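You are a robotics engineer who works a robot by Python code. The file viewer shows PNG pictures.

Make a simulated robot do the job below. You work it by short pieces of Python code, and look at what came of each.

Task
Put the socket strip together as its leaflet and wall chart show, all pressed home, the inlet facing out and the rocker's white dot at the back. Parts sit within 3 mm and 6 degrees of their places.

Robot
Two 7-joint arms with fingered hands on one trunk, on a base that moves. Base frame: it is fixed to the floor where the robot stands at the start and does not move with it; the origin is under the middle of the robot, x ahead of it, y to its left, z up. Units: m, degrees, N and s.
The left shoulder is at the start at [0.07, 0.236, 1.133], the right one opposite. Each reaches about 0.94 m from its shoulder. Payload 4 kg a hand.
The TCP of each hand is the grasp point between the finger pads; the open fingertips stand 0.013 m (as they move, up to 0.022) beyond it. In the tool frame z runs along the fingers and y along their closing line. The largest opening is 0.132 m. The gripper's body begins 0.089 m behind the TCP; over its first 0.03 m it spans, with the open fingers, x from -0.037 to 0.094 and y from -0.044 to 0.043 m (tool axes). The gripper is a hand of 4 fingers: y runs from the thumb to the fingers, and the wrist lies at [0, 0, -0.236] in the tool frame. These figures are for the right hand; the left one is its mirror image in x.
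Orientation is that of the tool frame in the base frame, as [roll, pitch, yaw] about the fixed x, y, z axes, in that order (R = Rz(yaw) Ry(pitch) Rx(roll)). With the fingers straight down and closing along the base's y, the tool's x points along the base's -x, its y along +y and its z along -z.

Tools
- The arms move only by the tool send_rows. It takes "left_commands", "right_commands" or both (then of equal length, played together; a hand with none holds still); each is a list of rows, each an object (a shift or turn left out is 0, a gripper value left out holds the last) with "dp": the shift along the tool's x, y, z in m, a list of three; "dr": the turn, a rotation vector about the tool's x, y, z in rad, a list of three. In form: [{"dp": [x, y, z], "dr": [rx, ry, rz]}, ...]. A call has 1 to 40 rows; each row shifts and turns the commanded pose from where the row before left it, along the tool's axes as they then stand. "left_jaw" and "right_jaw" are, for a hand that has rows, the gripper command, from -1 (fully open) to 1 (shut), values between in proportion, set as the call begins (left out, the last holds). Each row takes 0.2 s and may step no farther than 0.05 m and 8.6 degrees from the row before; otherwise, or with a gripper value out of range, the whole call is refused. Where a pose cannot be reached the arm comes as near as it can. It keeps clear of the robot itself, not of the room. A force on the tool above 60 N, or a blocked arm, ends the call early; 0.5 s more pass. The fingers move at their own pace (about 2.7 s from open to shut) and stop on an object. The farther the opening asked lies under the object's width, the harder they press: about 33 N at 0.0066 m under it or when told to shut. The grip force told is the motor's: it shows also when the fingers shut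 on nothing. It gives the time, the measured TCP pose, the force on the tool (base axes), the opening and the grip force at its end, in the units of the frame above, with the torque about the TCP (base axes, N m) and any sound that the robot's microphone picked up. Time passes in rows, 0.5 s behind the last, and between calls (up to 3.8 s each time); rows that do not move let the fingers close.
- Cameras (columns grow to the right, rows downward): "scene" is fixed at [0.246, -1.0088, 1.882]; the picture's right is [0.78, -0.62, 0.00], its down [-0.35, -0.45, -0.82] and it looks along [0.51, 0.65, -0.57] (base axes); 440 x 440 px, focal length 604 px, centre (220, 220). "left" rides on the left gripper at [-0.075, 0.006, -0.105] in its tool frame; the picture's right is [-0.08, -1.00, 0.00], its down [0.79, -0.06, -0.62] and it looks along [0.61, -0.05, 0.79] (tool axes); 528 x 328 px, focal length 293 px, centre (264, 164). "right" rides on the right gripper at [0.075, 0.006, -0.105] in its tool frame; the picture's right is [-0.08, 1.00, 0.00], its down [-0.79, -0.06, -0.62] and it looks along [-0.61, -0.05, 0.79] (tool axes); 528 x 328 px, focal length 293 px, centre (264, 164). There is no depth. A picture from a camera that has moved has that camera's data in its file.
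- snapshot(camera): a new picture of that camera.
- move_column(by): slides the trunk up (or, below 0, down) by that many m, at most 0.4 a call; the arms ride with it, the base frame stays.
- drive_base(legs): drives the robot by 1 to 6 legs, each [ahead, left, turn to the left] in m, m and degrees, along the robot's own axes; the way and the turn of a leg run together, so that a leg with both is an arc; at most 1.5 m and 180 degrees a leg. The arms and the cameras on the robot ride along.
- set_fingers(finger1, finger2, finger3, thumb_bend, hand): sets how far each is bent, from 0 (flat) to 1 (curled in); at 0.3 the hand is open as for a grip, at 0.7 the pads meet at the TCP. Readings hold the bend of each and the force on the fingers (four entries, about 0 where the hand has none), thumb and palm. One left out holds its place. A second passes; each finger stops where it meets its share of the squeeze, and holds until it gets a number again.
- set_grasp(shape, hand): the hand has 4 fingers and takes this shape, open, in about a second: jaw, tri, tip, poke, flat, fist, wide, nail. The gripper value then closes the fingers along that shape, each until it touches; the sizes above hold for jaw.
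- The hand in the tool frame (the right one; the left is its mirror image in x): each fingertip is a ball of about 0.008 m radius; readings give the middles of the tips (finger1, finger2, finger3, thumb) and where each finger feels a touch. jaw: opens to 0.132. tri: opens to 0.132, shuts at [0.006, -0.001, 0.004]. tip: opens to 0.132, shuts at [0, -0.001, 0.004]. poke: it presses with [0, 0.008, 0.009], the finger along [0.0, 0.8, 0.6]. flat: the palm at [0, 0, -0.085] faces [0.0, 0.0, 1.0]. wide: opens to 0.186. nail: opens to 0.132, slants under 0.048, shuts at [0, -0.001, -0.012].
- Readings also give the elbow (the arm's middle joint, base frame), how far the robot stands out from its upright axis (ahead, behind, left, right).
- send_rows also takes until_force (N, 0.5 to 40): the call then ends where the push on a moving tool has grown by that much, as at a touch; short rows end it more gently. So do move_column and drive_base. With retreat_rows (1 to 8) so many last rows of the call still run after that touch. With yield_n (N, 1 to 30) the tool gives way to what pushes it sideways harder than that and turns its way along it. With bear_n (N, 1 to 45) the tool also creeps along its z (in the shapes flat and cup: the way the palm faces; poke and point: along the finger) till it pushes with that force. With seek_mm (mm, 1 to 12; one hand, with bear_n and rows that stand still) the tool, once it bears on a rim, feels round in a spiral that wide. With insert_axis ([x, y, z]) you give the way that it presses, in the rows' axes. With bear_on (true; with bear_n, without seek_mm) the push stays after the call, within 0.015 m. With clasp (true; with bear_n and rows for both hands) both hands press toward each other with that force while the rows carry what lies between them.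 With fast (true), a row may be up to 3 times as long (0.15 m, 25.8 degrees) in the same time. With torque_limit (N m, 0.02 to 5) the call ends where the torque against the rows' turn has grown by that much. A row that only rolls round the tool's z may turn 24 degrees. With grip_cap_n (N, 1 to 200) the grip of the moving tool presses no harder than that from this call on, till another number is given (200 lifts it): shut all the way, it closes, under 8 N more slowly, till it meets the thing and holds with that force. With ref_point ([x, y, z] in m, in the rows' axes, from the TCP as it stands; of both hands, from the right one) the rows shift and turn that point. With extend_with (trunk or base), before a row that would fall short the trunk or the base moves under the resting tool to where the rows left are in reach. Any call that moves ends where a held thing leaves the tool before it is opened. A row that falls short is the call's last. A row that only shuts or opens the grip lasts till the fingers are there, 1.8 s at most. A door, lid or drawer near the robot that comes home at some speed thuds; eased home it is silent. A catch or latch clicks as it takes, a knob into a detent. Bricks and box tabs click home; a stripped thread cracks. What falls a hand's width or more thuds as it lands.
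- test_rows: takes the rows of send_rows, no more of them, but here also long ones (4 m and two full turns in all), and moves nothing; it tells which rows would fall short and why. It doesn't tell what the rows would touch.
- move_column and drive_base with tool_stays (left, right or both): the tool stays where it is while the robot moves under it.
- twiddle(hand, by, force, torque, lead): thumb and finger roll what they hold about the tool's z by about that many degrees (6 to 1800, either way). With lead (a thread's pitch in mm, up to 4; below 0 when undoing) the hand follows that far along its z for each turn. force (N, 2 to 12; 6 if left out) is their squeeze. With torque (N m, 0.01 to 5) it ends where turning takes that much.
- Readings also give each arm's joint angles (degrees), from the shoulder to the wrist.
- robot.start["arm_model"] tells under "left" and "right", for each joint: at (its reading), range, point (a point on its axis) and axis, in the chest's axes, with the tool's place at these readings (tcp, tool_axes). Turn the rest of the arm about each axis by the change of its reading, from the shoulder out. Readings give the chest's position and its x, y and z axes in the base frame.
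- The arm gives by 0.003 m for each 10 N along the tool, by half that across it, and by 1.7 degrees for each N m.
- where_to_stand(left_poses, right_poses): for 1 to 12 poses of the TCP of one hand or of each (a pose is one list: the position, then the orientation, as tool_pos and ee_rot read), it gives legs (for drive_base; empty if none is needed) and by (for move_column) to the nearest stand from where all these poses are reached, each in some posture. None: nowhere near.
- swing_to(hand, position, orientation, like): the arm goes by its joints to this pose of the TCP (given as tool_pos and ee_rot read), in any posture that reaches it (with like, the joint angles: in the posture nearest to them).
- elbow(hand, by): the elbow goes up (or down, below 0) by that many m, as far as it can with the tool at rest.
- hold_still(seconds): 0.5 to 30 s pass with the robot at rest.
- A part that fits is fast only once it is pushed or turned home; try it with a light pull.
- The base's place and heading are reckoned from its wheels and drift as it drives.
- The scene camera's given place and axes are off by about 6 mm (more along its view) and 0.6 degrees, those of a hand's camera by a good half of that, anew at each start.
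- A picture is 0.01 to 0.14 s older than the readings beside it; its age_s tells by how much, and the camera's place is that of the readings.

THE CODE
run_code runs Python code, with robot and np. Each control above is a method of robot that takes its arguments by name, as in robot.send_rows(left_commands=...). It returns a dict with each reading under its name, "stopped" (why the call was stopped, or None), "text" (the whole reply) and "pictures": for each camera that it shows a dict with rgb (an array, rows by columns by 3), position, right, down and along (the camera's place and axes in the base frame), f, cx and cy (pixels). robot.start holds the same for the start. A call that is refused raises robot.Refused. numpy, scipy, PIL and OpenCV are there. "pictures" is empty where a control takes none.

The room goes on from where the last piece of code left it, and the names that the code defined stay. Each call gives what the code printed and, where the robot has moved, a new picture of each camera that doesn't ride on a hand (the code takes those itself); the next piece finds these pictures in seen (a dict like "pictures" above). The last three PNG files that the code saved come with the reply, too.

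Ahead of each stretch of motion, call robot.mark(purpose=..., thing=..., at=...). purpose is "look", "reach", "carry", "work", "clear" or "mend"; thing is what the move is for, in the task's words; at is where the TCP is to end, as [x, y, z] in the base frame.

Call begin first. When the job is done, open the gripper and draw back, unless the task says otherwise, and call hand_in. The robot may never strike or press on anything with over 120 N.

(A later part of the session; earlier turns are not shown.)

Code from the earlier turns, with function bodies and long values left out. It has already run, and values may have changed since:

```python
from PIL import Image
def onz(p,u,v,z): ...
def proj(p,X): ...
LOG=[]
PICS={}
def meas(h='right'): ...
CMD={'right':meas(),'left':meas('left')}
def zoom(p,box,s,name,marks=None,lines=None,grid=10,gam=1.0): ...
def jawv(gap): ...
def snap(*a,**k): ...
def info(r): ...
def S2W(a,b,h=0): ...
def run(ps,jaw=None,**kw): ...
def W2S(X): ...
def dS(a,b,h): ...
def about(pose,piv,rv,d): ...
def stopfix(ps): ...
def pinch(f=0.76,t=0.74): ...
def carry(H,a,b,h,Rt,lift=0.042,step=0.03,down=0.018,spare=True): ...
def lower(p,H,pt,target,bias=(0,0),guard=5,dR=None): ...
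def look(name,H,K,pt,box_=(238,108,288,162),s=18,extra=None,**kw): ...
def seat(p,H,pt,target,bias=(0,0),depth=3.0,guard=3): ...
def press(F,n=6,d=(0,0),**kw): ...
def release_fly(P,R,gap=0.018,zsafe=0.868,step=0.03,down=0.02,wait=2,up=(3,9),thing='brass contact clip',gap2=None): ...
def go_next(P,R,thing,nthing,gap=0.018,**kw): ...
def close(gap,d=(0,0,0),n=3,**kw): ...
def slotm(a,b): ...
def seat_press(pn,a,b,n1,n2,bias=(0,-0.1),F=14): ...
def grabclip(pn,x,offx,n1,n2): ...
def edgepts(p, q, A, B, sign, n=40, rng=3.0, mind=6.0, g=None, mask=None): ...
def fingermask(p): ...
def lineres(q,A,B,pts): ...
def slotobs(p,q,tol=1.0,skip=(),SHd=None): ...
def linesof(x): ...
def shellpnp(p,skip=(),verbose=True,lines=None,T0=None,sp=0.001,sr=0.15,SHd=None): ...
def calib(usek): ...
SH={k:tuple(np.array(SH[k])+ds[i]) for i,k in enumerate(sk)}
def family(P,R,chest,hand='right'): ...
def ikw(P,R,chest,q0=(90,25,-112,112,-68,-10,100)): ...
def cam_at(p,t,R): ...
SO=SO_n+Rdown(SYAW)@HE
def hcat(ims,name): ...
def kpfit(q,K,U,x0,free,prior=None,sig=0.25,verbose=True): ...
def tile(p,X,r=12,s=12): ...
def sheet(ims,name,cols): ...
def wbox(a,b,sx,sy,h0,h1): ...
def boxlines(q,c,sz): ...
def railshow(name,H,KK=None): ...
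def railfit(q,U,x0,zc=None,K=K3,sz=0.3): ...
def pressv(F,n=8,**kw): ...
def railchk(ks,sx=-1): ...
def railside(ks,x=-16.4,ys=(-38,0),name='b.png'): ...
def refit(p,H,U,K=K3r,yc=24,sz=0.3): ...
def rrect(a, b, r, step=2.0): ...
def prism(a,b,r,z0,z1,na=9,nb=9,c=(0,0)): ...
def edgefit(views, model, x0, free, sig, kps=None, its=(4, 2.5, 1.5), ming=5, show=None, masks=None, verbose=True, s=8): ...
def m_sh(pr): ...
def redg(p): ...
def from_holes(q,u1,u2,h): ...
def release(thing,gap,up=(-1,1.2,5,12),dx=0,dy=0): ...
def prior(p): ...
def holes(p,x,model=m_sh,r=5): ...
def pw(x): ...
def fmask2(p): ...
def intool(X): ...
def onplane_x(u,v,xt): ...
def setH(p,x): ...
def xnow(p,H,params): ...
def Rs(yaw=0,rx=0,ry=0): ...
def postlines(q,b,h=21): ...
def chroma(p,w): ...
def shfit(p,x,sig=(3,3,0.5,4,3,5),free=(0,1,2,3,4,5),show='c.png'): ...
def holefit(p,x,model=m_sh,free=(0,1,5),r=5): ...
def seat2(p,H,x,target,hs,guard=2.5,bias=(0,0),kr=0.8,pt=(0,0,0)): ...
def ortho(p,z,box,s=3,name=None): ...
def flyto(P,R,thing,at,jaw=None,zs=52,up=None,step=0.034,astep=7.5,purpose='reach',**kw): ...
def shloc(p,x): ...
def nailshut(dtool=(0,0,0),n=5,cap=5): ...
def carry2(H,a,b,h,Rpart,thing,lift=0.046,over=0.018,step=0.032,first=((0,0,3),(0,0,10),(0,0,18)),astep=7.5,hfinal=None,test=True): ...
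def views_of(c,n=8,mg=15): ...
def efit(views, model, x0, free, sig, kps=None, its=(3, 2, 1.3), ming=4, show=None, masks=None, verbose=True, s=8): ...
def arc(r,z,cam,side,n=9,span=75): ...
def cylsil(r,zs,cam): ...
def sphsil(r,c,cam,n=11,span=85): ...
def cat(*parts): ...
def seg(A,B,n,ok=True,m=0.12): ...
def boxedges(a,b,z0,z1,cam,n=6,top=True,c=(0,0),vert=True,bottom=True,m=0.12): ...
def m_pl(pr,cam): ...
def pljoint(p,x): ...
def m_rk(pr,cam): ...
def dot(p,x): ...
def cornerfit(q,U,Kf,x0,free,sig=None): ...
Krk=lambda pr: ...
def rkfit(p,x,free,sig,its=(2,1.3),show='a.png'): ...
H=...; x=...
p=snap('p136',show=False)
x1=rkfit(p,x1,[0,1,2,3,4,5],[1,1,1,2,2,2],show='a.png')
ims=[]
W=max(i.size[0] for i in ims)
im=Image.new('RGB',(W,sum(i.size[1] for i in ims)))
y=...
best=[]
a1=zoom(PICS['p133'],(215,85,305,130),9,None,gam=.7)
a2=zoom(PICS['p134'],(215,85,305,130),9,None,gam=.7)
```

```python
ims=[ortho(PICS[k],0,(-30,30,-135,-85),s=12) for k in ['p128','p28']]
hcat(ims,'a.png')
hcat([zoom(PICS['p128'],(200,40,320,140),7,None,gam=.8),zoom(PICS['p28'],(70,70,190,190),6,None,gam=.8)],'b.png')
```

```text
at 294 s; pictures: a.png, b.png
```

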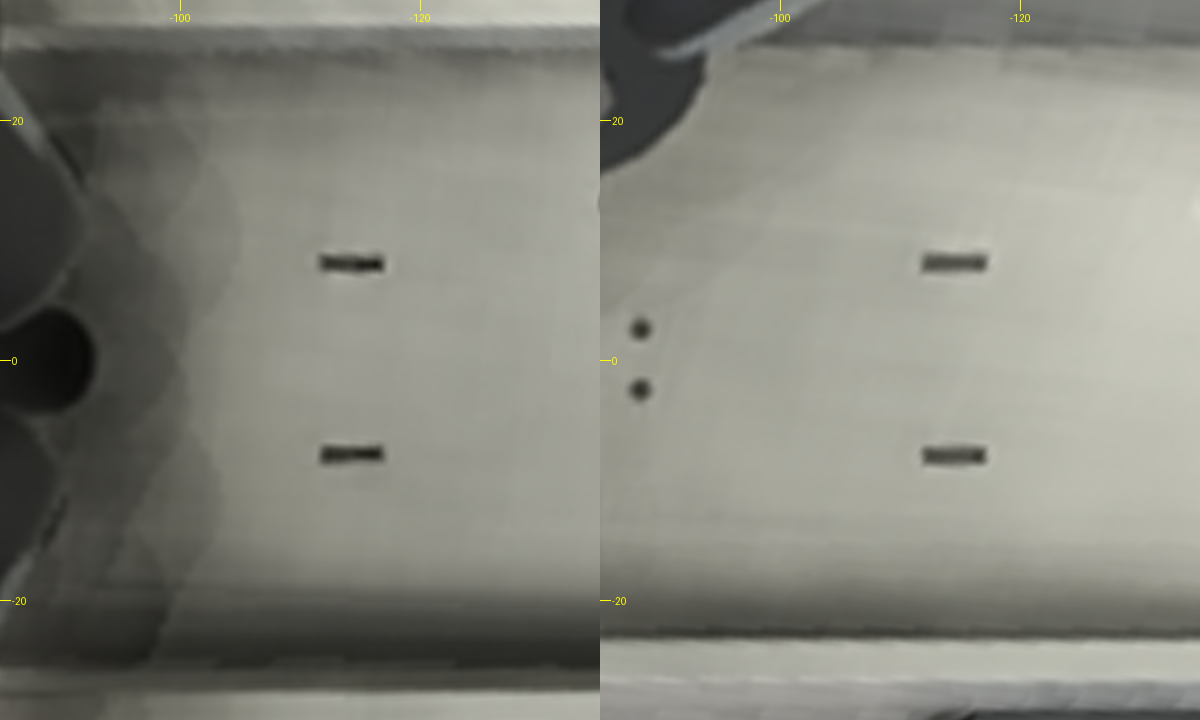

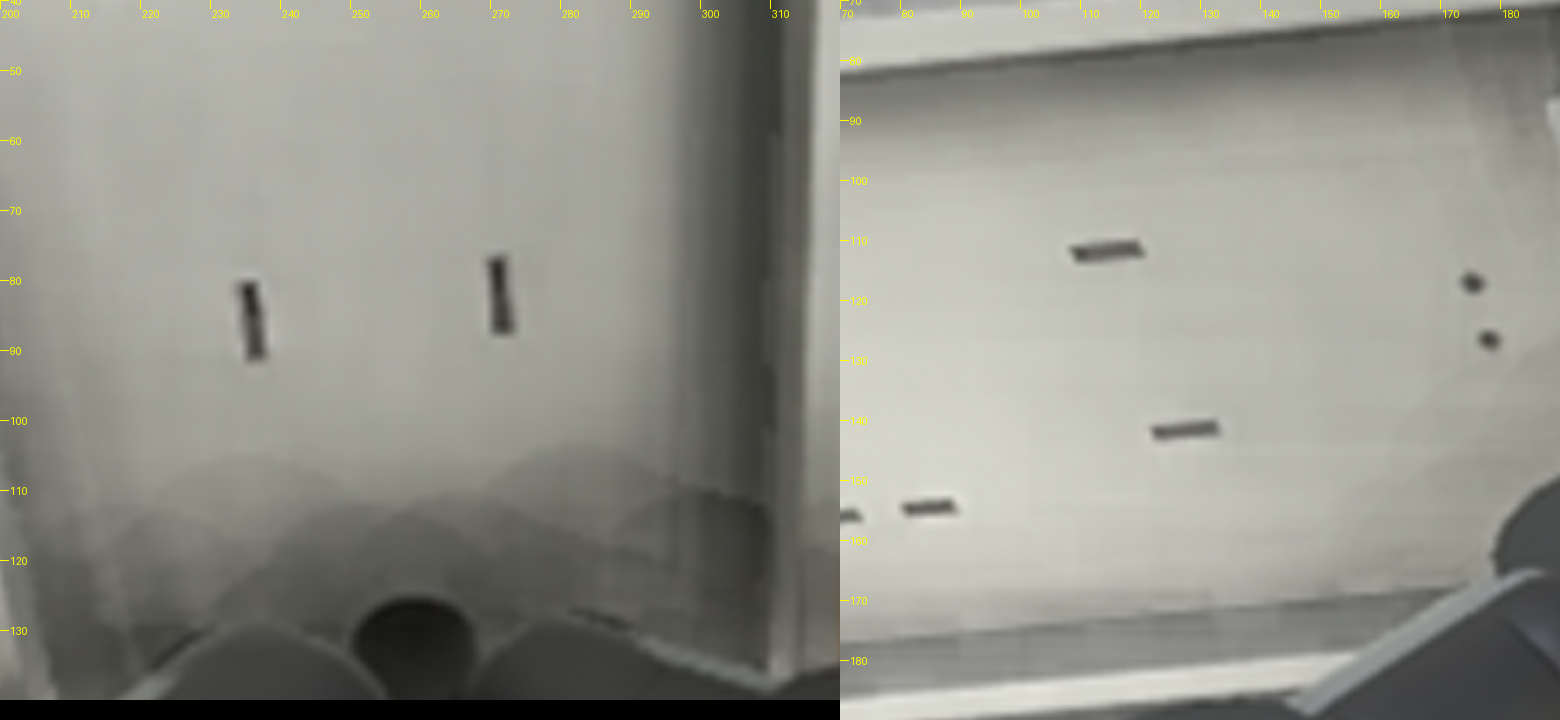

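```python
H=setH(p,x1);x=x1.copy()
P0,R0_=CMD['right'];print(P0,meas()[0])
Pn=np.array([P0[0],P0[1],0.8424])
ps=[(Pn+dS(0,-0.2,-1),R0_),(Pn+dS(0,-0.7,0),R0_),(Pn+dS(0,-0.7,0),R0_)]
r=run(ps);info(r)
p=snap('p137',show=False);shellpnp(p)
x1=xnow(p,H,x[6:]);print(x1.round(2))
x1=rkfit(p,x1,[0,1,2,3,4,5],[1,1,1,2,2,2],show='a.png')
```

```text
[ 0.7864 -0.1061  0.8374] [ 0.7848 -0.1036  0.8413]
t 295.5 stop: None | pos [0.7853, -0.1041, 0.8416] [178.0, 0.3, -91.4] F [-0.8, 0.9, 2.5] T [0.07, 0.01, -0.02] gap 0.024 grip 14.2
   meas-cmd mm [-1.1  2.7 -0.8] deg [ 0.37 -0.24  0.21]
right_finger forces: [0.1, 14.4, 0.0, 0.0, 13.4, 0.0]
right_fingertips: [[0.0228, 0.078, 0.0042], [0.0, 0.0195, 0.0053], [-0.0233, 0.0778, 0.0038], [0.0003, -0.0213, 0.0028]]
right_touch: [-, [-0.0004, 0.0142, 0.0046], -, [0.0002, -0.0139, 0.0026]]
right_joint angles: [91.4, 45.4, -117.1, 120.7, -66.9, -10.1, -15.6]
loc: slots ['varA', 'varB', 'fuA', 'fuB'] edges {'backOut': 40, 'backIn': 35, 'frontIn': 35, 'matTop': 27, 'endOutL': 8, 'endInL': 3} med res 0.25 corr [ 1.05  0.01 -1.45 -0.19  0.04  0.04]
[   0.07 -114.32    7.61    1.04    0.12   -0.15   27.5    19.2    26.2
    5.96   32.3 ]
efit [0.13, -114.04, 7.02, 2.52, -0.21, -0.04, 27.5, 19.2, 26.2, 5.96, 32.3] n [36] med px 0.22
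at 295 s; pictures: scene, a.png
```

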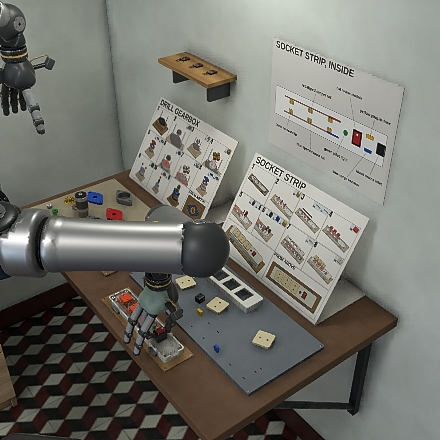

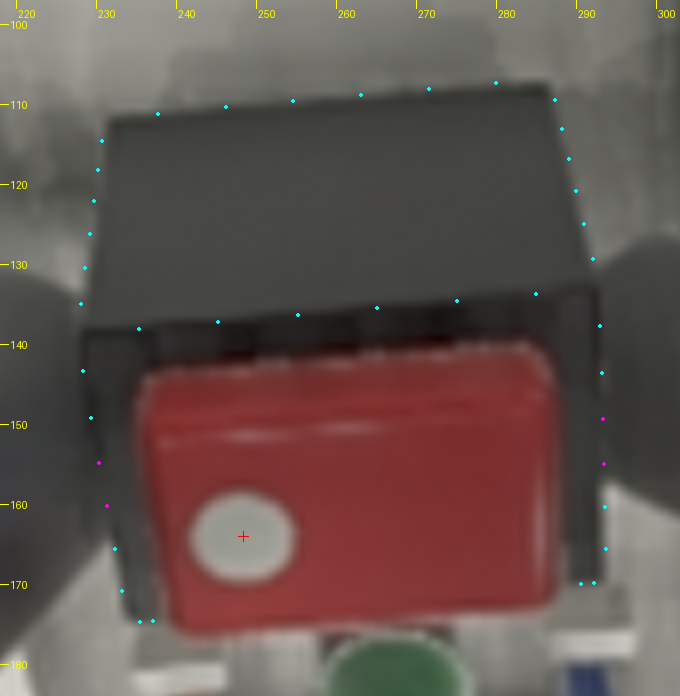

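```python
for i,l in enumerate(LOG):
    if 'snap' in l['text'] and 'heard' in l['text']:
        for j in (i-2,i-1,i):
            m=LOG[j];print(j,m['time_s'],W2S(np.array(m['right_tool_pos'])).round(1),m['right_contact_force'],m['right_grip_force'],m['stopped'],[t for t in m['text'].split('\n') if 'heard' in t])
        print()
for m in LOG[-8:]: print(m['time_s'],W2S(np.array(m['right_tool_pos'])).round(1),m['right_contact_force'],m['right_grip_force'],m['stopped'])
```

```text
17 38.5 [ -8.4 -49.6  15.6] [-2.6, 2.8, 1.7] 11.1 None []
18 40.8 [-11.  -52.   28.4] [0.4, -0.3, 0.9] 0.1 None []
19 42.9 [ -9.3 -49.1  24.9] [-0.5, 0.4, 20.2] 5.5 None ['heard: snap']

28 59.9 [ 11.4 -50.8  18. ] [0.8, 2.2, 3.8] 16.4 None []
29 61.1 [ 11.  -50.5  17.2] [1.1, 1.7, 6.7] 16.7 None []
30 62.3 [ 11.6 -51.3  13.7] [0.6, 0.0, 13.0] 21.7 None ['heard: snap']

38 75.5 [-10.9   0.2  20.3] [-1.2, 0.4, 0.6] 24.0 None []
39 77.3 [-10.4  -1.9  20.2] [-0.4, 0.9, 0.4] 24.2 stopped in row 6 (right hand): the force on the tool changed by as much as was asked; the commanded pose now lies on the row's line, as far along as the tool got []
40 79.0 [-9.9 -0.8 14.8] [-1.5, 0.1, 13.3] 31.8 None ['heard: snap']

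47 91.4 [10.2 -1.6 22.7] [-0.4, -0.1, 0.0] 29.2 None []
48 93.3 [10.5 -0.4 20.7] [0.4, -1.0, 0.8] 28.7 stopped in row 5 (right hand): the force on the tool changed by as much as was asked; the commanded pose now lies on the row's line, as far along as the tool got []
49 95.0 [10.5 -1.2 13.3] [0.7, -1.9, 13.7] 36.2 None ['heard: snap']

55 109.3 [-12.4  50.4  18.8] [0.4, 0.5, 1.3] 29.1 None []
56 110.0 [-10.2  49.3  19.6] [-0.3, -1.2, 3.8] 30.0 None []
57 111.5 [-10.4  50.2  14. ] [-1.2, -1.8, 12.6] 35.5 None ['heard: snap']

63 126.1 [ 9.8 50.8 20.6] [0.6, 0.1, 0.8] 25.8 None []
64 126.7 [ 9.2 49.6 19.2] [1.1, 0.5, 3.5] 27.2 None []
65 128.5 [ 9.5 50.4 13.1] [-0.1, -1.1, 14.7] 32.7 None ['heard: snap']

144 275.4 [ -1.3 -91.1  30.3] [0.2, -0.3, 0.0] 11.1 None []
145 277.0 [ -1.4 -90.7  25.4] [0.2, 0.1, 3.1] 10.7 None []
146 278.6 [ -1.5 -90.   18.7] [-0.7, -2.2, 11.3] 19.5 None ['heard: snap']

283.2 [ 127.5 -325.1   50.8] [0.3, -0.3, 0.3] 0.1 None
285.1 [ 128.2 -325.7   23.8] [0.3, -0.5, 1.0] 0.1 None
286.8 [ 128.3 -325.5   22.9] [0.1, -0.3, 0.2] 16.4 None
290.3 [  -0.5 -112.3   34.2] [0.0, 0.4, 0.4] 16.1 None
291.4 [  -0.8 -114.5   31.4] [-1.1, 0.1, 0.5] 15.3 None
292.8 [  -0.8 -115.    31. ] [-0.4, 0.0, 0.0] 16.8 stopped in row 5 (right hand): the force on the tool changed by as much as was asked; the commanded pose now lies on the row's line, as far along as the tool got
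294.4 [  -0.4 -113.5   30.5] [-0.5, -0.6, 12.9] 17.0 None
295.5 [   0.1 -114.    30.8] [-0.8, 0.9, 2.5] 14.2 None
at 295 s; pictures: none, as the robot has not moved
```

```python
H=setH(p,x1);x=x1.copy()
r=press(21,8,d=(0,0),jaw=jawv(0.019),grip_cap_n=28)
p=snap('p138',show=False);shellpnp(p)
x1=xnow(p,H,x[6:]);print(x1.round(2))
x1=rkfit(p,x1,[0,1,2,3,4,5],[1,1,1,2,2,2],show='a.png')
```

```text
t 297.6 stop: None | pos [0.786, -0.105, 0.8394] [178.2, 0.4, -91.4] F [-0.8, -2.3, 21.1] T [0.04, 0.02, 0.01] gap 0.0249 grip 27.8
   meas-cmd mm [-0.4  1.8 -3. ] deg [ 0.46 -0.44  0.21]
right_mean force: [-0.2, -1.64, 20.47]
right_finger forces: [0.0, 30.3, 0.0, 0.1, 30.0, 0.1]
right_fingertips: [[0.0228, 0.078, 0.0042], [0.0006, 0.0187, 0.0045], [-0.023, 0.0773, 0.0043], [0.0001, -0.0189, 0.0017]]
right_touch: [-, [-0.0001, 0.0152, 0.0038], -, [0.0001, -0.0127, 0.002]]
right_joint angles: [91.0, 45.4, -117.0, 120.3, -66.7, -10.5, -16.1]
loc: slots ['varA', 'varB', 'fuA', 'fuB'] edges {'backOut': 40, 'backIn': 36, 'frontIn': 35, 'matTop': 27, 'endOutL': 8} med res 0.25 corr [ 0.92  0.   -0.62 -0.19  0.07  0.09]
[   0.7  -114.26    5.      2.53   -0.43   -0.02   27.5    19.2    26.2
    5.96   32.3 ]
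efit [0.09, -113.97, 6.59, 3.08, -0.22, -0.28, 27.5, 19.2, 26.2, 5.96, 32.3] n [36] med px 0.22
at 298 s; pictures: scene, a.png
```

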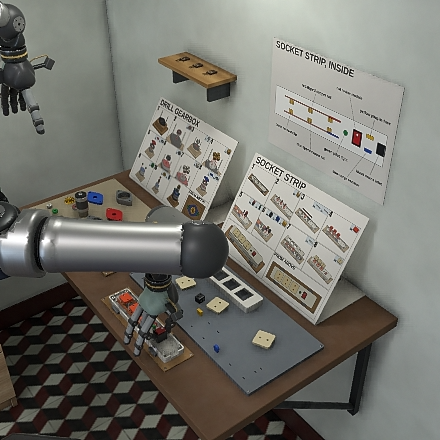

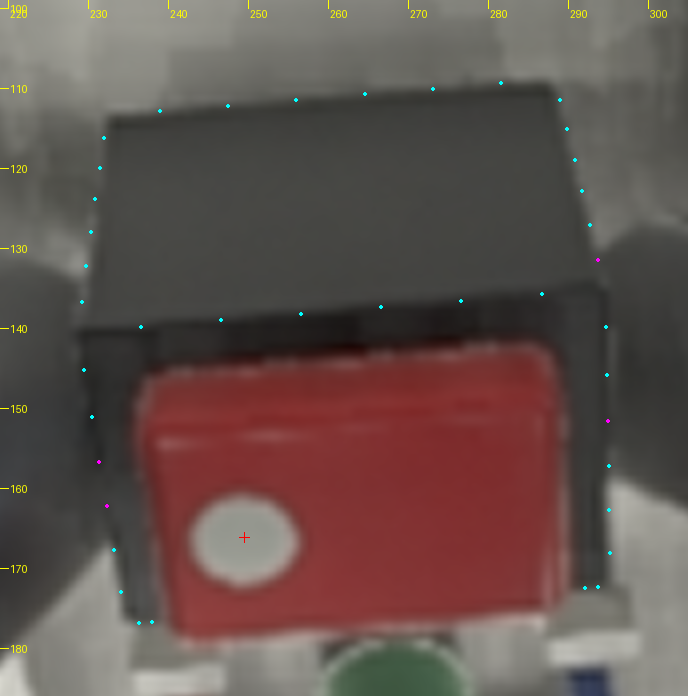

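```python
x138=x1.copy();H138=setH(p,x1)
pp=PICS['p133'];Hh=setH(PICS['p135'],np.array([0.17,-113.75,6.93,1.48,0.21,-0.29,27.5,19.2,26.2,5.96,32.3]))
xx=xnow(pp,Hh,x[6:]);xx=rkfit(pp,xx,[0,1,2,3,4,5],[1,1,1,2,2,2],show=None)
q=pp['q'];print('cam',W2S(q['position']).round(1))
for u,v in [(242.4,108.5),(274.5,105.7),(244.3,108.8),(272.8,106.5)]:
    print((u,v),[W2S(onz(q,u,v,SO[2]+z/1000)).round(1)[:3].tolist() for z in (0,xx[2]-6.7)])
print('slot ends',proj(q,S2W(8,-116.9,0)),proj(q,S2W(-8,-116.9,0)))
print(pp['f32'][103:112,238:248].mean(-1).round())
print(pp['f32'][101:110,269:279].mean(-1).round())
print(pp['f32'][108,242],pp['f32'][105,274],pp['f32'][104,258])
print(pp.get('age_s'),[k for k in pp])
```

```text
efit [0.37, -112.42, 10.66, 0.15, -0.11, 0.01, 27.5, 19.2, 26.2, 5.96, 32.3] n [39] med px 0.18
cam [  -2.3 -188.8  140.8]
(242.4, 108.5) [[8.7, -116.9, 0.0], [8.3, -118.9, 4.0]]
(274.5, 105.7) [[-8.4, -117.0, 0.0], [-8.3, -119.0, 4.0]]
(244.3, 108.8) [[7.7, -116.6, 0.0], [7.4, -118.7, 4.0]]
(272.8, 106.5) [[-7.5, -116.6, 0.0], [-7.4, -118.6, 4.0]]
slot ends [243.6369 108.4178] [273.6936 105.9104]
[[ 92.  91.  89.  89.  89.  89.  89.  87.  84.  84.]
 [ 90.  89.  88.  87.  85.  85.  85.  84.  82.  81.]
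 [ 87.  88.  88.  88.  84.  83.  83.  83.  80.  78.]
 [ 88.  88.  89.  88.  85.  85.  86.  86.  81.  74.]
 [ 84.  84.  84.  87. 100.  86.  82.  80.  75.  71.]
 [ 81.  81.  80.  96. 128.  75.  47.  61.  62.  58.]
 [ 54.  56.  48.  53.  72.  45.  34.  41.  41.  39.]
 [ 37.  38.  36.  35.  36.  37.  38.  39.  38.  38.]
 [ 38.  38.  39.  40.  39.  39.  39.  40.  40.  40.]]
[[ 76.  76.  76.  76.  78.  80.  80.  80.  81.  84.]
 [ 74.  73.  74.  74.  76.  79.  79.  79.  78.  80.]
 [ 74.  72.  73.  73.  74.  77.  76.  77.  78.  80.]
 [ 76.  76.  77.  75.  78.  87.  82.  81.  82.  85.]
 [ 73.  74.  74.  62.  75. 109.  89.  79.  81.  83.]
 [ 62.  60.  55.  40.  48.  77.  59.  45.  45.  46.]
 [ 39.  38.  38.  33.  34.  40.  35.  32.  32.  32.]
 [ 35.  36.  36.  36.  35.  35.  36.  36.  36.  36.]
 [ 38.  37.  38.  38.  37.  37.  37.  37.  37.  37.]]
[130.8333 129.5    123.3333] [112.  110.5 104.5] [80.1667 80.3333 73.5   ]
0.106 ['position', 'right', 'down', 'along', 'f', 'cx', 'cy', 'age_s', 'rgb', 'f32', 'noise', 'tp', 'tR', 'tips', 'cmd', 'T', 'q']
at 298 s; pictures: none, as the robot has not moved
```

```python
ims=[]
for k in ['p2','p91','p96','p105','p111']:
    ims.append(ortho(PICS[k],18.5,(212,295,-180,120),s=4))
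W=max(i.size[0] for i in ims);im=Image.new('RGB',(W,sum(i.size[1] for i in ims)));y=0
for i in ims: im.paste(i,(0,y));y+=i.size[1]
im.save('a.png')
hcat([zoom(PICS[k],(0,0,528,328),1.5,None,grid=0) for k in ['p130','p131']],'b.png')
```

```text
at 298 s; pictures: a.png, b.png
```

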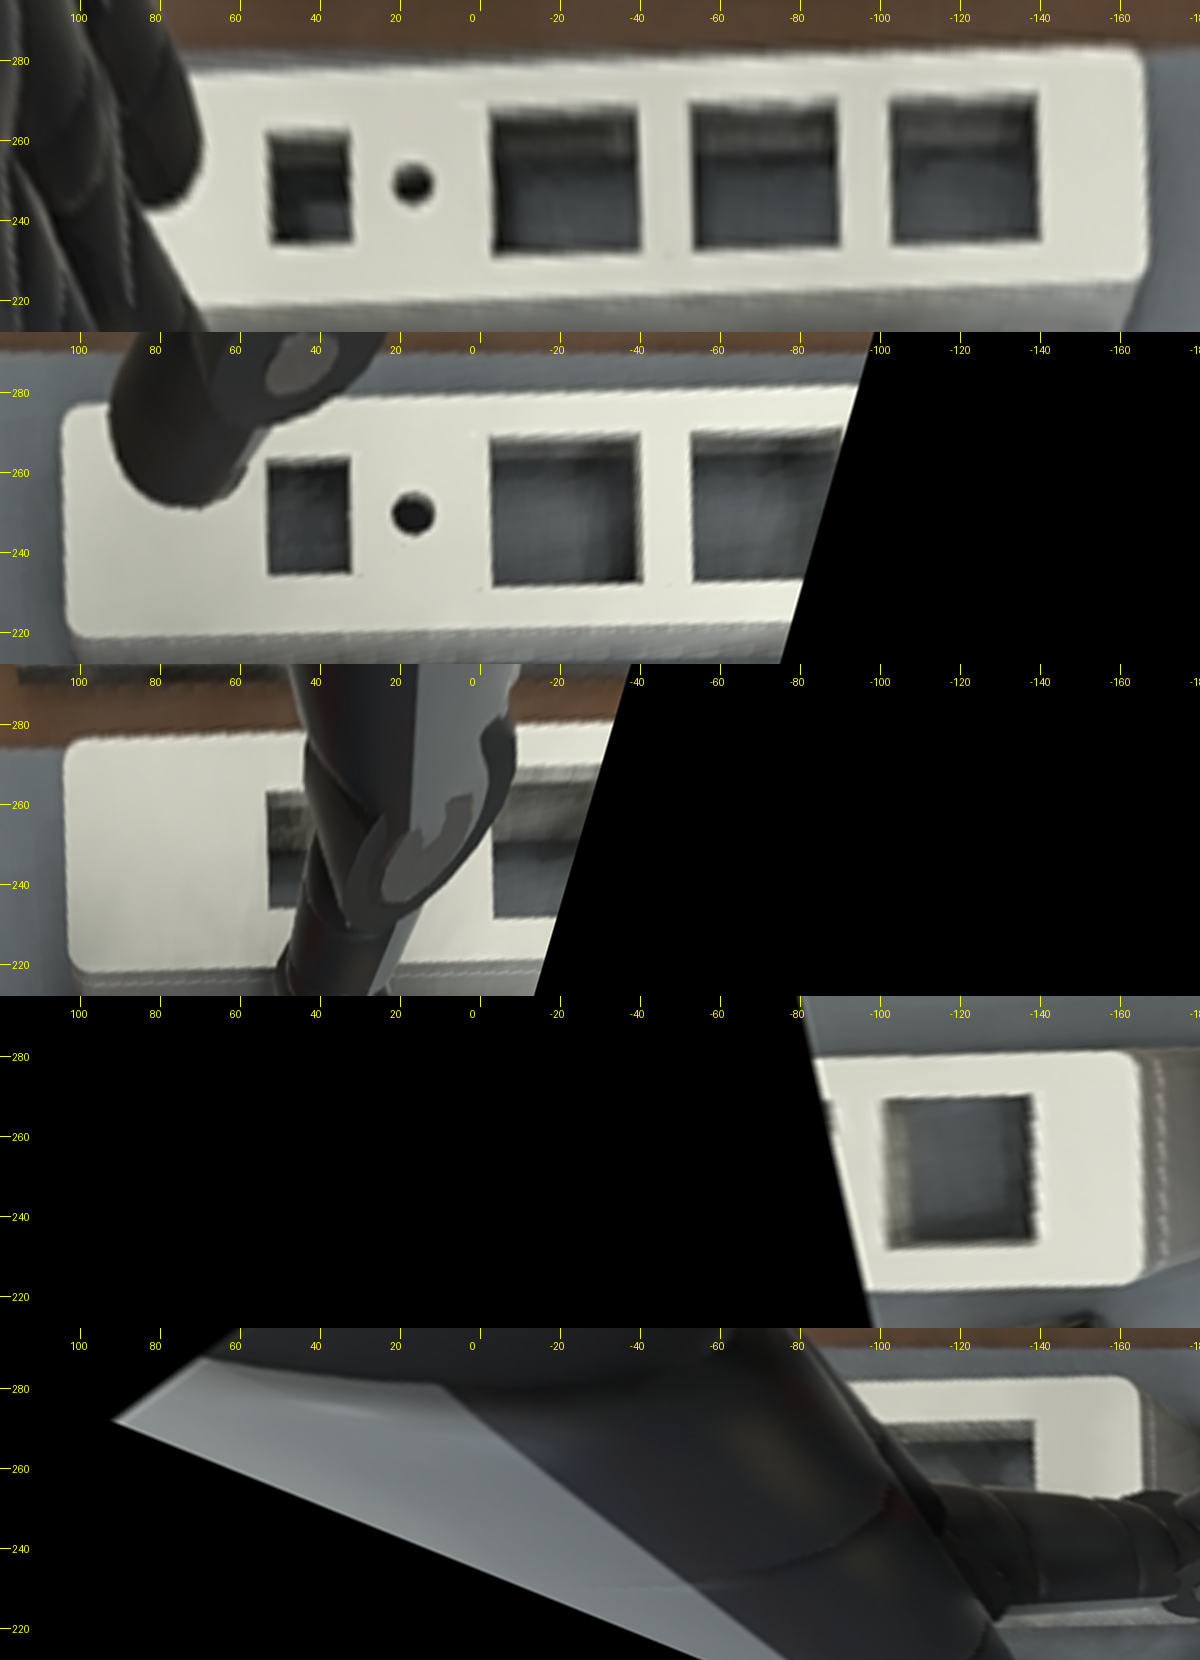

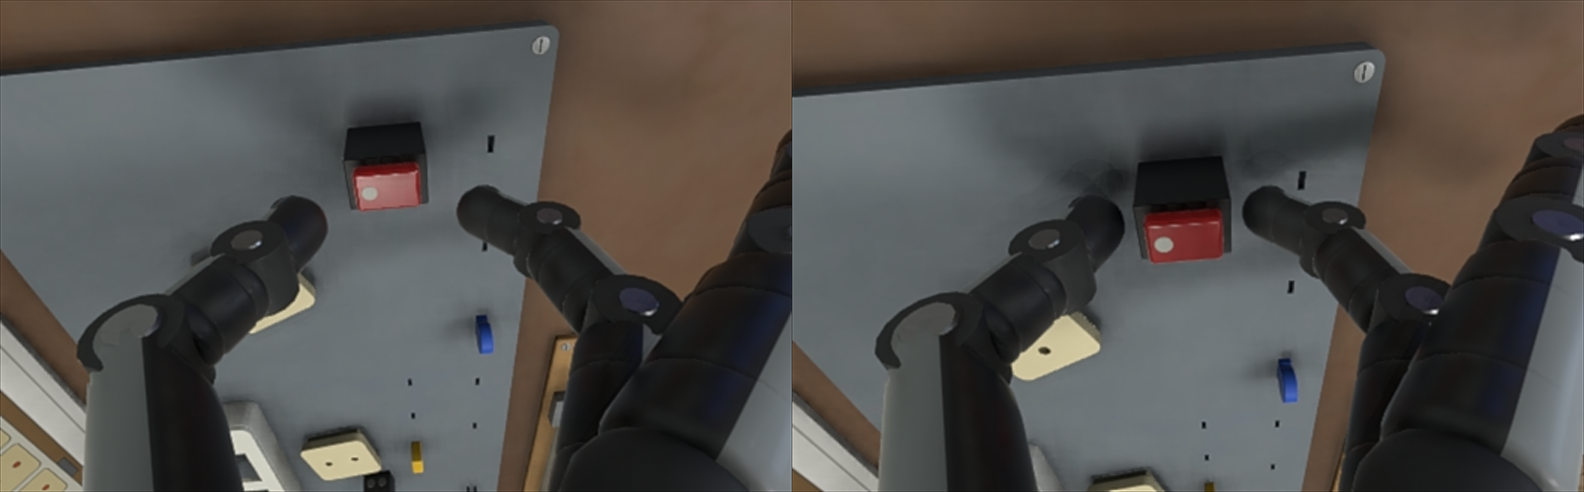

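```python
x=x138.copy();H=H138
P0,R0_=CMD['right'];m=meas()
robot.mark(purpose='mend',thing='red rocker switch',at=[float(v) for v in m[0]+[0,0,0.003]])
Pu=np.array([P0[0],P0[1],0.8432])
piv=Pu+R0_@H[0]
ps=[(Pu+[0,0,-0.001],R0_),about((Pu,R0_),piv,np.array([-1.5,0,0]),dS(0,-0.2,1.2)),about((Pu,R0_),piv,np.array([-3,0.2,0.2]),dS(0,-0.6,1.5))];ps+=[ps[-1]]
r=run(ps);info(r)
p=snap('p139',show=False);shellpnp(p)
x1=xnow(p,H,x[6:]);print(x1.round(2))
x1=rkfit(p,x1,[0,1,2,3,4,5],[1,1,1,2,2,2],show='a.png')
```

```text
t 299.1 stop: None | pos [0.7837, -0.1046, 0.8423] [177.7, -2.8, -91.6] F [0.1, 0.1, 0.6] T [-0.01, 0.04, 0.02] gap 0.0245 grip 27.3
   meas-cmd mm [-2.8  1.7 -2.4] deg [ 0.27 -0.13 -0.19]
right_finger forces: [0.0, 26.4, 0.0, 0.0, 26.5, 0.0]
right_fingertips: [[0.0228, 0.078, 0.0042], [0.0006, 0.0187, 0.0045], [-0.023, 0.0773, 0.0043], [0.0002, -0.0199, 0.0029]]
right_touch: [-, [0.0, 0.0136, 0.0037], -, [0.0005, -0.0141, 0.0037]]
right_joint angles: [91.6, 42.4, -116.9, 120.2, -70.0, -10.2, -12.2]
loc: slots ['varA', 'varB', 'fuA', 'fuB'] edges {'backOut': 38, 'backIn': 36, 'frontIn': 35, 'matTop': 25} med res 0.21 corr [ 1.5  -0.43 -0.31 -0.1  -0.01  0.06]
[  -0.8  -115.44   10.03   -0.02    0.24   -0.52   27.5    19.2    26.2
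    5.96   32.3 ]
efit [-0.37, -115.87, 8.67, -1.48, -0.23, -0.16, 27.5, 19.2, 26.2, 5.96, 32.3] n [40] med px 0.26
at 299 s; pictures: scene, a.png
```

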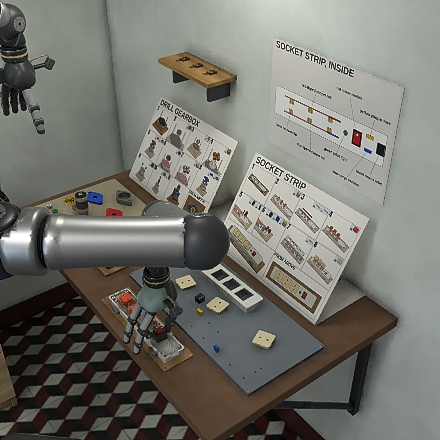

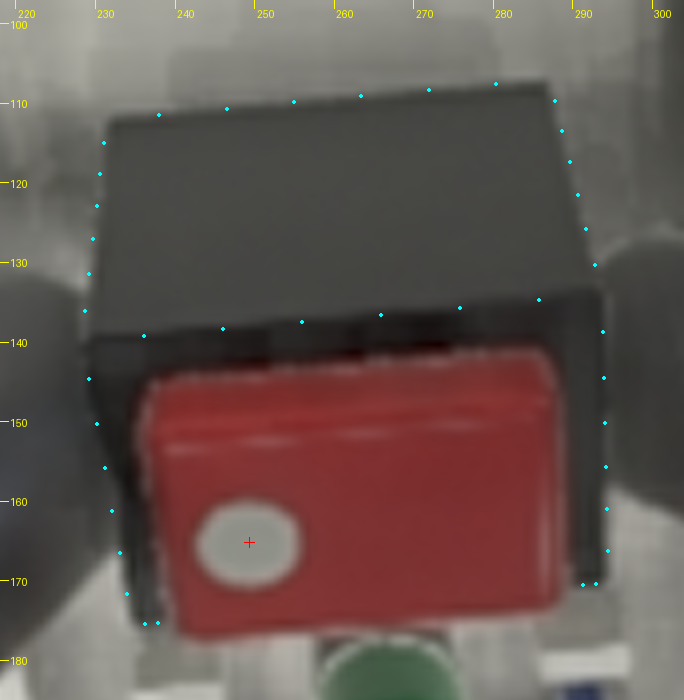

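```python
x=x1.copy();H=setH(p,x)
robot.mark(purpose='carry',thing='red rocker switch',at=[float(v) for v in meas()[0]-[0,0,0.002]])
P0,R0_=CMD['right']
ps=[about((P0,R0_),P0,np.array([1.4,0.2,0.1]),dS(0.3,0.4,-h)) for h in (0,0.4,0.8)]
r=run(ps);info(r)
p=snap('p140',show=False);shellpnp(p)
x1=xnow(p,H,x[6:]);print(x1.round(2))
x1=rkfit(p,x1,[0,1,2,3,4,5],[1,1,1,2,2,2],show='a.png')
```

```text
t 299.8 stop: None | pos [0.7854, -0.1054, 0.8416] [177.4, -1.5, -91.1] F [0.2, 0.0, 0.7] T [-0.03, 0.02, -0.02] gap 0.0245 grip 28.0
   meas-cmd mm [-1.4  0.5 -2.3] deg [ 0.18 -0.02  0.2 ]
right_finger forces: [0.0, 26.4, 0.0, 0.0, 26.5, 0.0]
right_fingertips: [[0.0228, 0.078, 0.0042], [0.0006, 0.0187, 0.0045], [-0.023, 0.0773, 0.0043], [0.0002, -0.0199, 0.0029]]
right_touch: [-, [0.0, 0.0139, 0.0036], -, [-0.0014, -0.0141, 0.0028]]
right_joint angles: [91.4, 43.6, -116.7, 120.1, -68.8, -9.7, -14.3]
loc: slots ['varA', 'varB', 'fuA', 'fuB'] edges {'backOut': 39, 'backIn': 36, 'frontIn': 35, 'matTop': 25} med res 0.23 corr [ 0.32  0.05  0.15 -0.08  0.    0.1 ]
[   0.01 -115.34    7.87   -0.08    0.02    0.35   27.5    19.2    26.2
    5.96   32.3 ]
efit [0.06, -115.39, 7.89, -0.14, -0.05, 0.18, 27.5, 19.2, 26.2, 5.96, 32.3] n [38] med px 0.27
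at 300 s; pictures: scene, a.png
```

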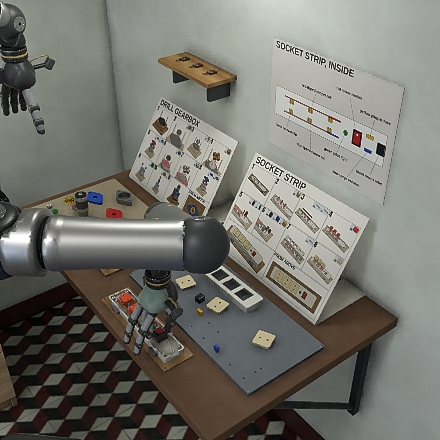

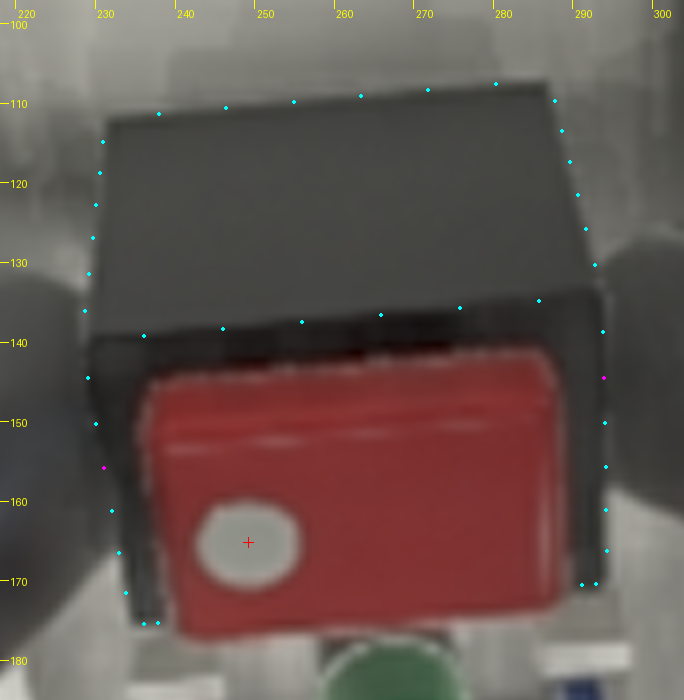

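```python
x=x1.copy();H=setH(p,x)
P0,R0_=CMD['right']
ps=[(P0+dS(0,0.6,-h),R0_) for h in (0.2,1.0,1.8,2.6)]
r=run(ps,until_force=3);info(r)
if r['stopped']: stopfix(ps)
p=snap('p141',show=False);shellpnp(p)
x1=xnow(p,H,x[6:]);print(x1.round(2))
x1=rkfit(p,x1,[0,1,2,3,4,5],[1,1,1,2,2,2],show=None)
```

```text
t 301.4 stop: stopped in row 4 (right hand): the force on the tool changed by as much as was asked; the commanded pose now lies on the row's line, as far along as the tool got | pos [0.785, -0.1029, 0.8408] [177.4, -1.5, -91.1] F [1.2, 0.0, -0.8] T [-0.01, -0.04, 0.0] gap 0.0245 grip 28.0
   meas-cmd mm [-1.8  2.4 -0.5] deg [ 0.18 -0.02  0.2 ]
right_finger forces: [0.0, 25.7, 0.1, 0.0, 27.2, 0.0]
right_fingertips: [[0.0228, 0.078, 0.0042], [0.0006, 0.0187, 0.0045], [-0.023, 0.0773, 0.0043], [0.0002, -0.0199, 0.0029]]
right_touch: [-, [-0.0002, 0.0144, 0.0038], -, [0.0, -0.0144, 0.0033]]
right_joint angles: [91.2, 43.4, -116.7, 120.1, -68.8, -10.0, -14.1]
stopped in row 4 (right hand): the force on the tool changed by as much as was asked; the commanded pose now lies on the row's line, as far along as the tool got
loc: slots ['varA', 'varB', 'fuA', 'fuB'] edges {'backOut': 39, 'backIn': 36, 'frontIn': 35, 'matTop': 25} med res 0.25 corr [ 1.5  -0.53 -1.23 -0.12 -0.04  0.11]
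[  -0.14 -114.03    6.41   -0.17   -0.02    0.18   27.5    19.2    26.2
    5.96   32.3 ]
efit [0.0, -114.07, 6.2, -0.52, -0.35, 0.27, 27.5, 19.2, 26.2, 5.96, 32.3] n [39] med px 0.23
at 301 s; pictures: scene
```

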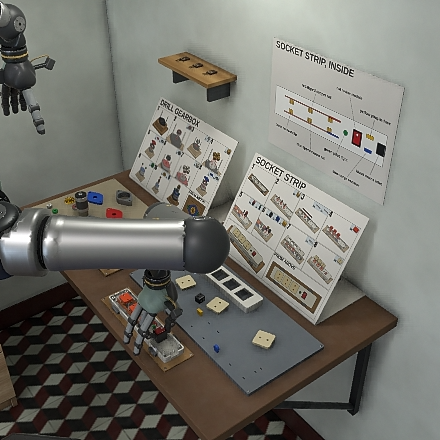

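```python
x=x1.copy();H=setH(p,x)
robot.mark(purpose='work',thing='red rocker switch',at=[float(v) for v in meas()[0]-[0,0,0.006]])
r=press(18,8,d=(0,-0.3))
p=snap('p142',show=False);shellpnp(p)
x1=xnow(p,H,x[6:]);print(x1.round(2))
x1=rkfit(p,x1,[0,1,2,3,4,5],[1,1,1,2,2,2],show='a.png')
```

```text
t 303.2 stop: None | pos [0.7843, -0.1047, 0.834] [177.8, -1.3, -91.2] F [0.0, -1.5, 18.0] T [-0.01, 0.03, -0.03] gap 0.0243 grip 28.1
   meas-cmd mm [-2.5  0.9 -6.8] deg [ 0.37 -0.43  0.11]
right_mean force: [0.64, -0.52, 13.5]
right_finger forces: [0.0, 28.7, 0.1, 0.0, 28.6, 0.1]
right_fingertips: [[0.0228, 0.078, 0.0042], [0.0006, 0.0187, 0.0045], [-0.023, 0.0773, 0.0043], [0.0003, -0.0191, 0.0025]]
right_touch: [-, [0.0003, 0.0149, 0.0035], -, [0.0011, -0.0138, 0.0037]]
right_joint angles: [90.2, 43.4, -116.9, 119.0, -68.0, -10.7, -15.2]
heard: snap
loc: slots ['varA', 'varB', 'fuA', 'fuB'] edges {'backOut': 36, 'backIn': 35, 'frontIn': 35, 'matTop': 24} med res 0.25 corr [ 1.88  0.43 -1.36 -0.15  0.04  0.14]
[   0.55 -114.34   -0.62   -0.44   -0.57    0.33   27.5    19.2    26.2
    5.96   32.3 ]
efit [0.18, -114.29, 0.5, -0.28, -0.24, 0.16, 27.5, 19.2, 26.2, 5.96, 32.3] n [37] med px 0.22
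at 303 s; pictures: scene, a.png
```

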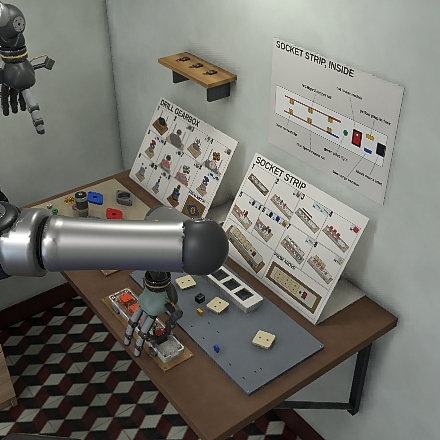

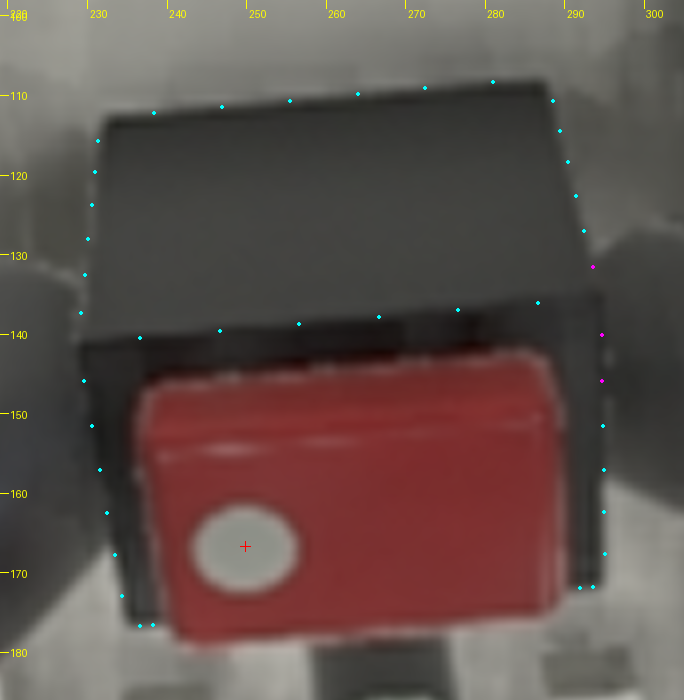

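```python
x=x1.copy()
r=release('red rocker switch',0.034,up=(-1,0.5,4,12,22))
p=snap('p143',show=False);shellpnp(p)
zoom(p,(0,0,528,328),2,'b.png',grid=0)
for i,l in enumerate(LOG):
    t=l['text']
    if 200<l['time_s']<272:
        ft=l.get('right_fingertips');
        print(i,l['time_s'],W2S(np.array(l['right_tool_pos'])).round(1),'gap',l['right_finger_gap'],'grip',l['right_grip_force'],'F',l['right_contact_force'][2],[[round(1000*v,1) for v in ft[k][1:]] for k in (1,3)] if ft is not None else None,[s for s in t.split('\n') if s.startswith('right_touch')])
```

```text
t 304.7 stop: None | pos [0.7844, -0.1035, 0.8551] [177.5, -1.4, -91.1] F [0.5, -0.8, -0.2] T [-0.03, 0.01, -0.04] gap 0.0347 grip 0.2
   meas-cmd mm [-2.4  2.1 -0.9] deg [ 0.27 -0.13  0.2 ]
right_finger forces: [0.0, 0.1, 0.1, 0.1, 0.0, 0.0]
right_fingertips: [[0.0229, 0.0887, -0.0021], [0.0006, 0.0243, 0.0051], [-0.0222, 0.0886, -0.0021], [-0.0007, -0.0247, 0.0028]]
right_joint angles: [92.4, 44.3, -115.5, 121.4, -70.4, -8.7, -13.4]
loc: slots ['varA', 'varB', 'fuA', 'fuB'] edges {'backOut': 42, 'backIn': 37, 'frontIn': 37, 'matTop': 29, 'endOutL': 8, 'endInL': 8} med res 0.25 corr [ 0.76 -0.69 -0.82 -0.19  0.01  0.11]
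105 200.1 [182.1 101.4  14.1] gap 0.0341 grip 0.0 F 0.4 [[25.0, 4.6], [-27.5, 4.2]] []
106 201.8 [180.  103.1  14.3] gap 0.0194 grip 2.0 F 2.2 [[20.2, 5.9], [-19.3, 3.0]] ['right_touch: [-, [-0.0002, 0.0144, 0.0068], -, [0.0002, -0.0111, 0.0076]]']
107 202.7 [181.5 101.5  14.3] gap 0.0153 grip 8.8 F 8.3 [[18.8, 5.0], [-10.3, -0.1]] ['right_touch: [-, [-0.0005, 0.0136, 0.0081], -, [-0.0001, -0.0108, 0.0107]]']
108 203.6 [181.7 103.   20.7] gap 0.0146 grip 0.0 F 0.5 [[13.6, 4.8], [-14.9, 2.4]] []
109 204.3 [181.5 102.6  19.9] gap 0.0155 grip 0.0 F -0.3 [[15.2, 4.7], [-17.4, 2.8]] ['right_touch: [-, -, -, [-0.0007, -0.0169, 0.0131]]']
110 205.2 [181.6 102.6  19.7] gap 0.1309 grip 0.0 F -0.2 [[72.4, 6.7], [-72.7, 5.0]] []
111 206.0 [181.3 102.5  35.2] gap 0.1308 grip 0.1 F -0.3 [[73.0, 3.8], [-75.2, 3.8]] []
112 210.2 [182.7  92.1  31. ] gap 0.0354 grip 0.1 F 0.1 [[26.1, -12.1], [-26.6, -12.7]] []
113 212.2 [183.   93.3  -1. ] gap 0.0354 grip 0.0 F -0.4 [[26.1, -12.1], [-26.6, -12.7]] []
114 212.9 [184.2  92.3  -3.3] gap 0.0354 grip 0.0 F 0.2 [[26.1, -12.1], [-26.6, -12.7]] []
115 215.7 [183.1  93.7  -4.5] gap 0.0214 grip 4.8 F 3.1 [[16.9, -11.1], [-22.4, -13.7]] ['right_touch: [[0.0231, 0.0867, 0.0072], [0.0003, 0.0111, -0.0114], [-0.0231, 0.0844, 0.007], [-0.0005, -0.0148, -0.0103]]']
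116 219.6 [-3.4 48.4 25.2] gap 0.0207 grip 5.2 F -0.1 [[16.9, -11.1], [-22.4, -13.7]] ['right_touch: [-, [0.0004, 0.0108, -0.0117], -, [0.0004, -0.0139, -0.0115]]']
117 220.6 [-2.7 49.7 18.6] gap 0.0208 grip 4.9 F 0.9 [[16.9, -11.1], [-22.4, -13.7]] ['right_touch: [-, [0.0001, 0.0104, -0.0111], -, [-0.0005, -0.0141, -0.0102]]']
118 222.8 [-3.5 49.4 13. ] gap 0.0211 grip 4.8 F 0.8 [[16.7, -10.9], [-22.4, -13.7]] ['right_touch: [-, [0.0005, 0.0116, -0.0107], -, [-0.0001, -0.0145, -0.0107]]']
119 224.4 [-1.9 50.  10.7] gap 0.0228 grip 5.5 F 10.2 [[16.9, -12.8], [-20.8, -13.8]] ['right_touch: [-, [-0.0003, 0.0108, -0.0089], -, [0.0006, -0.0143, -0.0094]]']
120 225.7 [-2.3 49.6 21.5] gap 0.0289 grip 0.0 F 0.4 [[22.5, -12.0], [-24.8, -13.5]] []
121 230.2 [ 268.8 -285.1   26.4] gap 0.0354 grip 0.0 F 0.2 [[26.1, -11.2], [-28.0, -12.0]] []
122 232.0 [ 269.4 -289.9   -2. ] gap 0.0354 grip 0.0 F 2.3 [[26.1, -11.2], [-28.0, -12.0]] ['right_touch: [-, -, -, [-0.0003, -0.0282, -0.0029]]']
123 233.5 [ 267.8 -290.8   -3.5] gap 0.0215 grip 5.0 F 3.0 [[16.9, -10.5], [-22.0, -12.8]] ['right_touch: [[0.0232, 0.0956, 0.0003], [0.0009, 0.011, -0.0107], [-0.0234, 0.0962, -0.0009], [-0.0018, -0.0158, -0.0105]]']
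124 238.7 [-3.   0.4 22.2] gap 0.0202 grip 5.2 F 0.7 [[16.9, -10.5], [-22.0, -12.8]] ['right_touch: [-, [0.0022, 0.0105, -0.0098], -, [-0.0014, -0.0149, -0.0097]]']
125 241.3 [-1.6 -2.4 14.5] gap 0.0202 grip 4.7 F 1.7 [[16.9, -10.5], [-22.0, -12.8]] ['right_touch: [-, [0.001, 0.011, -0.0106], -, [-0.002, -0.0148, -0.0095]]']
126 242.2 [-2.9 -1.  10.4] gap 0.0222 grip 5.1 F 8.5 [[17.3, -11.9], [-21.0, -12.7]] ['right_touch: [-, [0.0012, 0.0123, -0.0083], -, [-0.0032, -0.0142, -0.0103]]']
127 243.5 [-1.3 -1.9 22.1] gap 0.0294 grip 0.2 F 0.4 [[22.7, -11.0], [-25.6, -13.0]] []
128 247.4 [ 259.5 -238.5   29.2] gap 0.0345 grip 0.0 F -0.1 [[26.6, -11.1], [-27.0, -13.3]] []
129 249.5 [ 253.9 -234.3   -4.6] gap 0.0346 grip 0.1 F 2.5 [[26.6, -11.1], [-27.0, -13.3]] ['right_touch: [-, -, -, [0.0004, -0.0277, -0.0037]]']
130 251.2 [ 253.6 -233.9   -3.6] gap 0.0216 grip 4.9 F 4.6 [[17.0, -12.0], [-22.0, -13.1]] ['right_touch: [[0.0227, 0.0949, -0.0005], [0.0012, 0.0109, -0.0118], [-0.0231, 0.095, 0.0014], [-0.001, -0.0158, -0.0107]]']
131 255.3 [ -3.7 -52.3  26.1] gap 0.0196 grip 5.2 F -0.8 [[17.8, -10.0], [-21.8, -13.2]] ['right_touch: [-, [0.0008, 0.0109, -0.0101], -, [-0.0014, -0.0138, -0.0098]]']
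132 256.2 [ -2.2 -49.7  20.6] gap 0.0196 grip 4.7 F 0.2 [[17.8, -10.0], [-21.8, -13.2]] ['right_touch: [-, [0.0008, 0.0109, -0.0096], -, [-0.0009, -0.0141, -0.0097]]']
133 258.7 [ -2.2 -51.1  11.8] gap 0.0198 grip 4.9 F 1.3 [[17.1, -11.0], [-21.8, -13.2]] ['right_touch: [-, [0.0004, 0.0115, -0.0107], -, [-0.0006, -0.0148, -0.0117]]']
134 259.8 [ -1.6 -50.3  11.4] gap 0.0216 grip 5.2 F 9.3 [[17.1, -11.0], [-20.5, -13.8]] ['right_touch: [-, [0.0006, 0.0119, -0.0093], -, [-0.0025, -0.0139, -0.0097]]']
135 261.7 [ -1.  -51.8  23.4] gap 0.0312 grip 0.1 F -0.3 [[23.6, -10.9], [-25.5, -13.3]] []
136 263.1 [ 10.5 -27.7  58.7] gap 0.031 grip 0.1 F 0.1 [[23.6, -10.9], [-25.5, -13.3]] []
137 264.0 [ 10.2 -27.9  58.4] gap 0.1311 grip 0.1 F 0.6 [[72.7, 6.1], [-73.0, 3.4]] []
138 266.9 [ 86.4 114.4  43.2] gap 0.016 grip 0.0 F 0.0 [[2.6, -0.9], [-13.6, 1.7]] []
139 267.7 [ 86.9 114.2  43.3] gap 0.0242 grip 0.0 F 0.1 [[21.1, 5.3], [-22.5, 4.1]] []
140 269.4 [ 87.4 114.3  20. ] gap 0.0193 grip 0.0 F 0.0 [[16.7, 5.5], [-18.7, 3.6]] []
141 270.4 [ 87.1 113.8  19.6] gap 0.0097 grip 28.1 F 0.5 [[9.8, 3.9], [-11.7, 2.0]] ['right_touch: [-, [-0.0007, 0.004, 0.0029], -, [-0.0006, -0.0057, 0.0031]]']
142 271.7 [ 87.8 111.7  43.6] gap 0.0097 grip 29.4 F 0.3 [[9.8, 3.9], [-10.9, 1.4]] ['right_touch: [-, [-0.0013, 0.0046, 0.0027], -, [0.0002, -0.0053, 0.0017]]']
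at 305 s; pictures: scene, b.png
```

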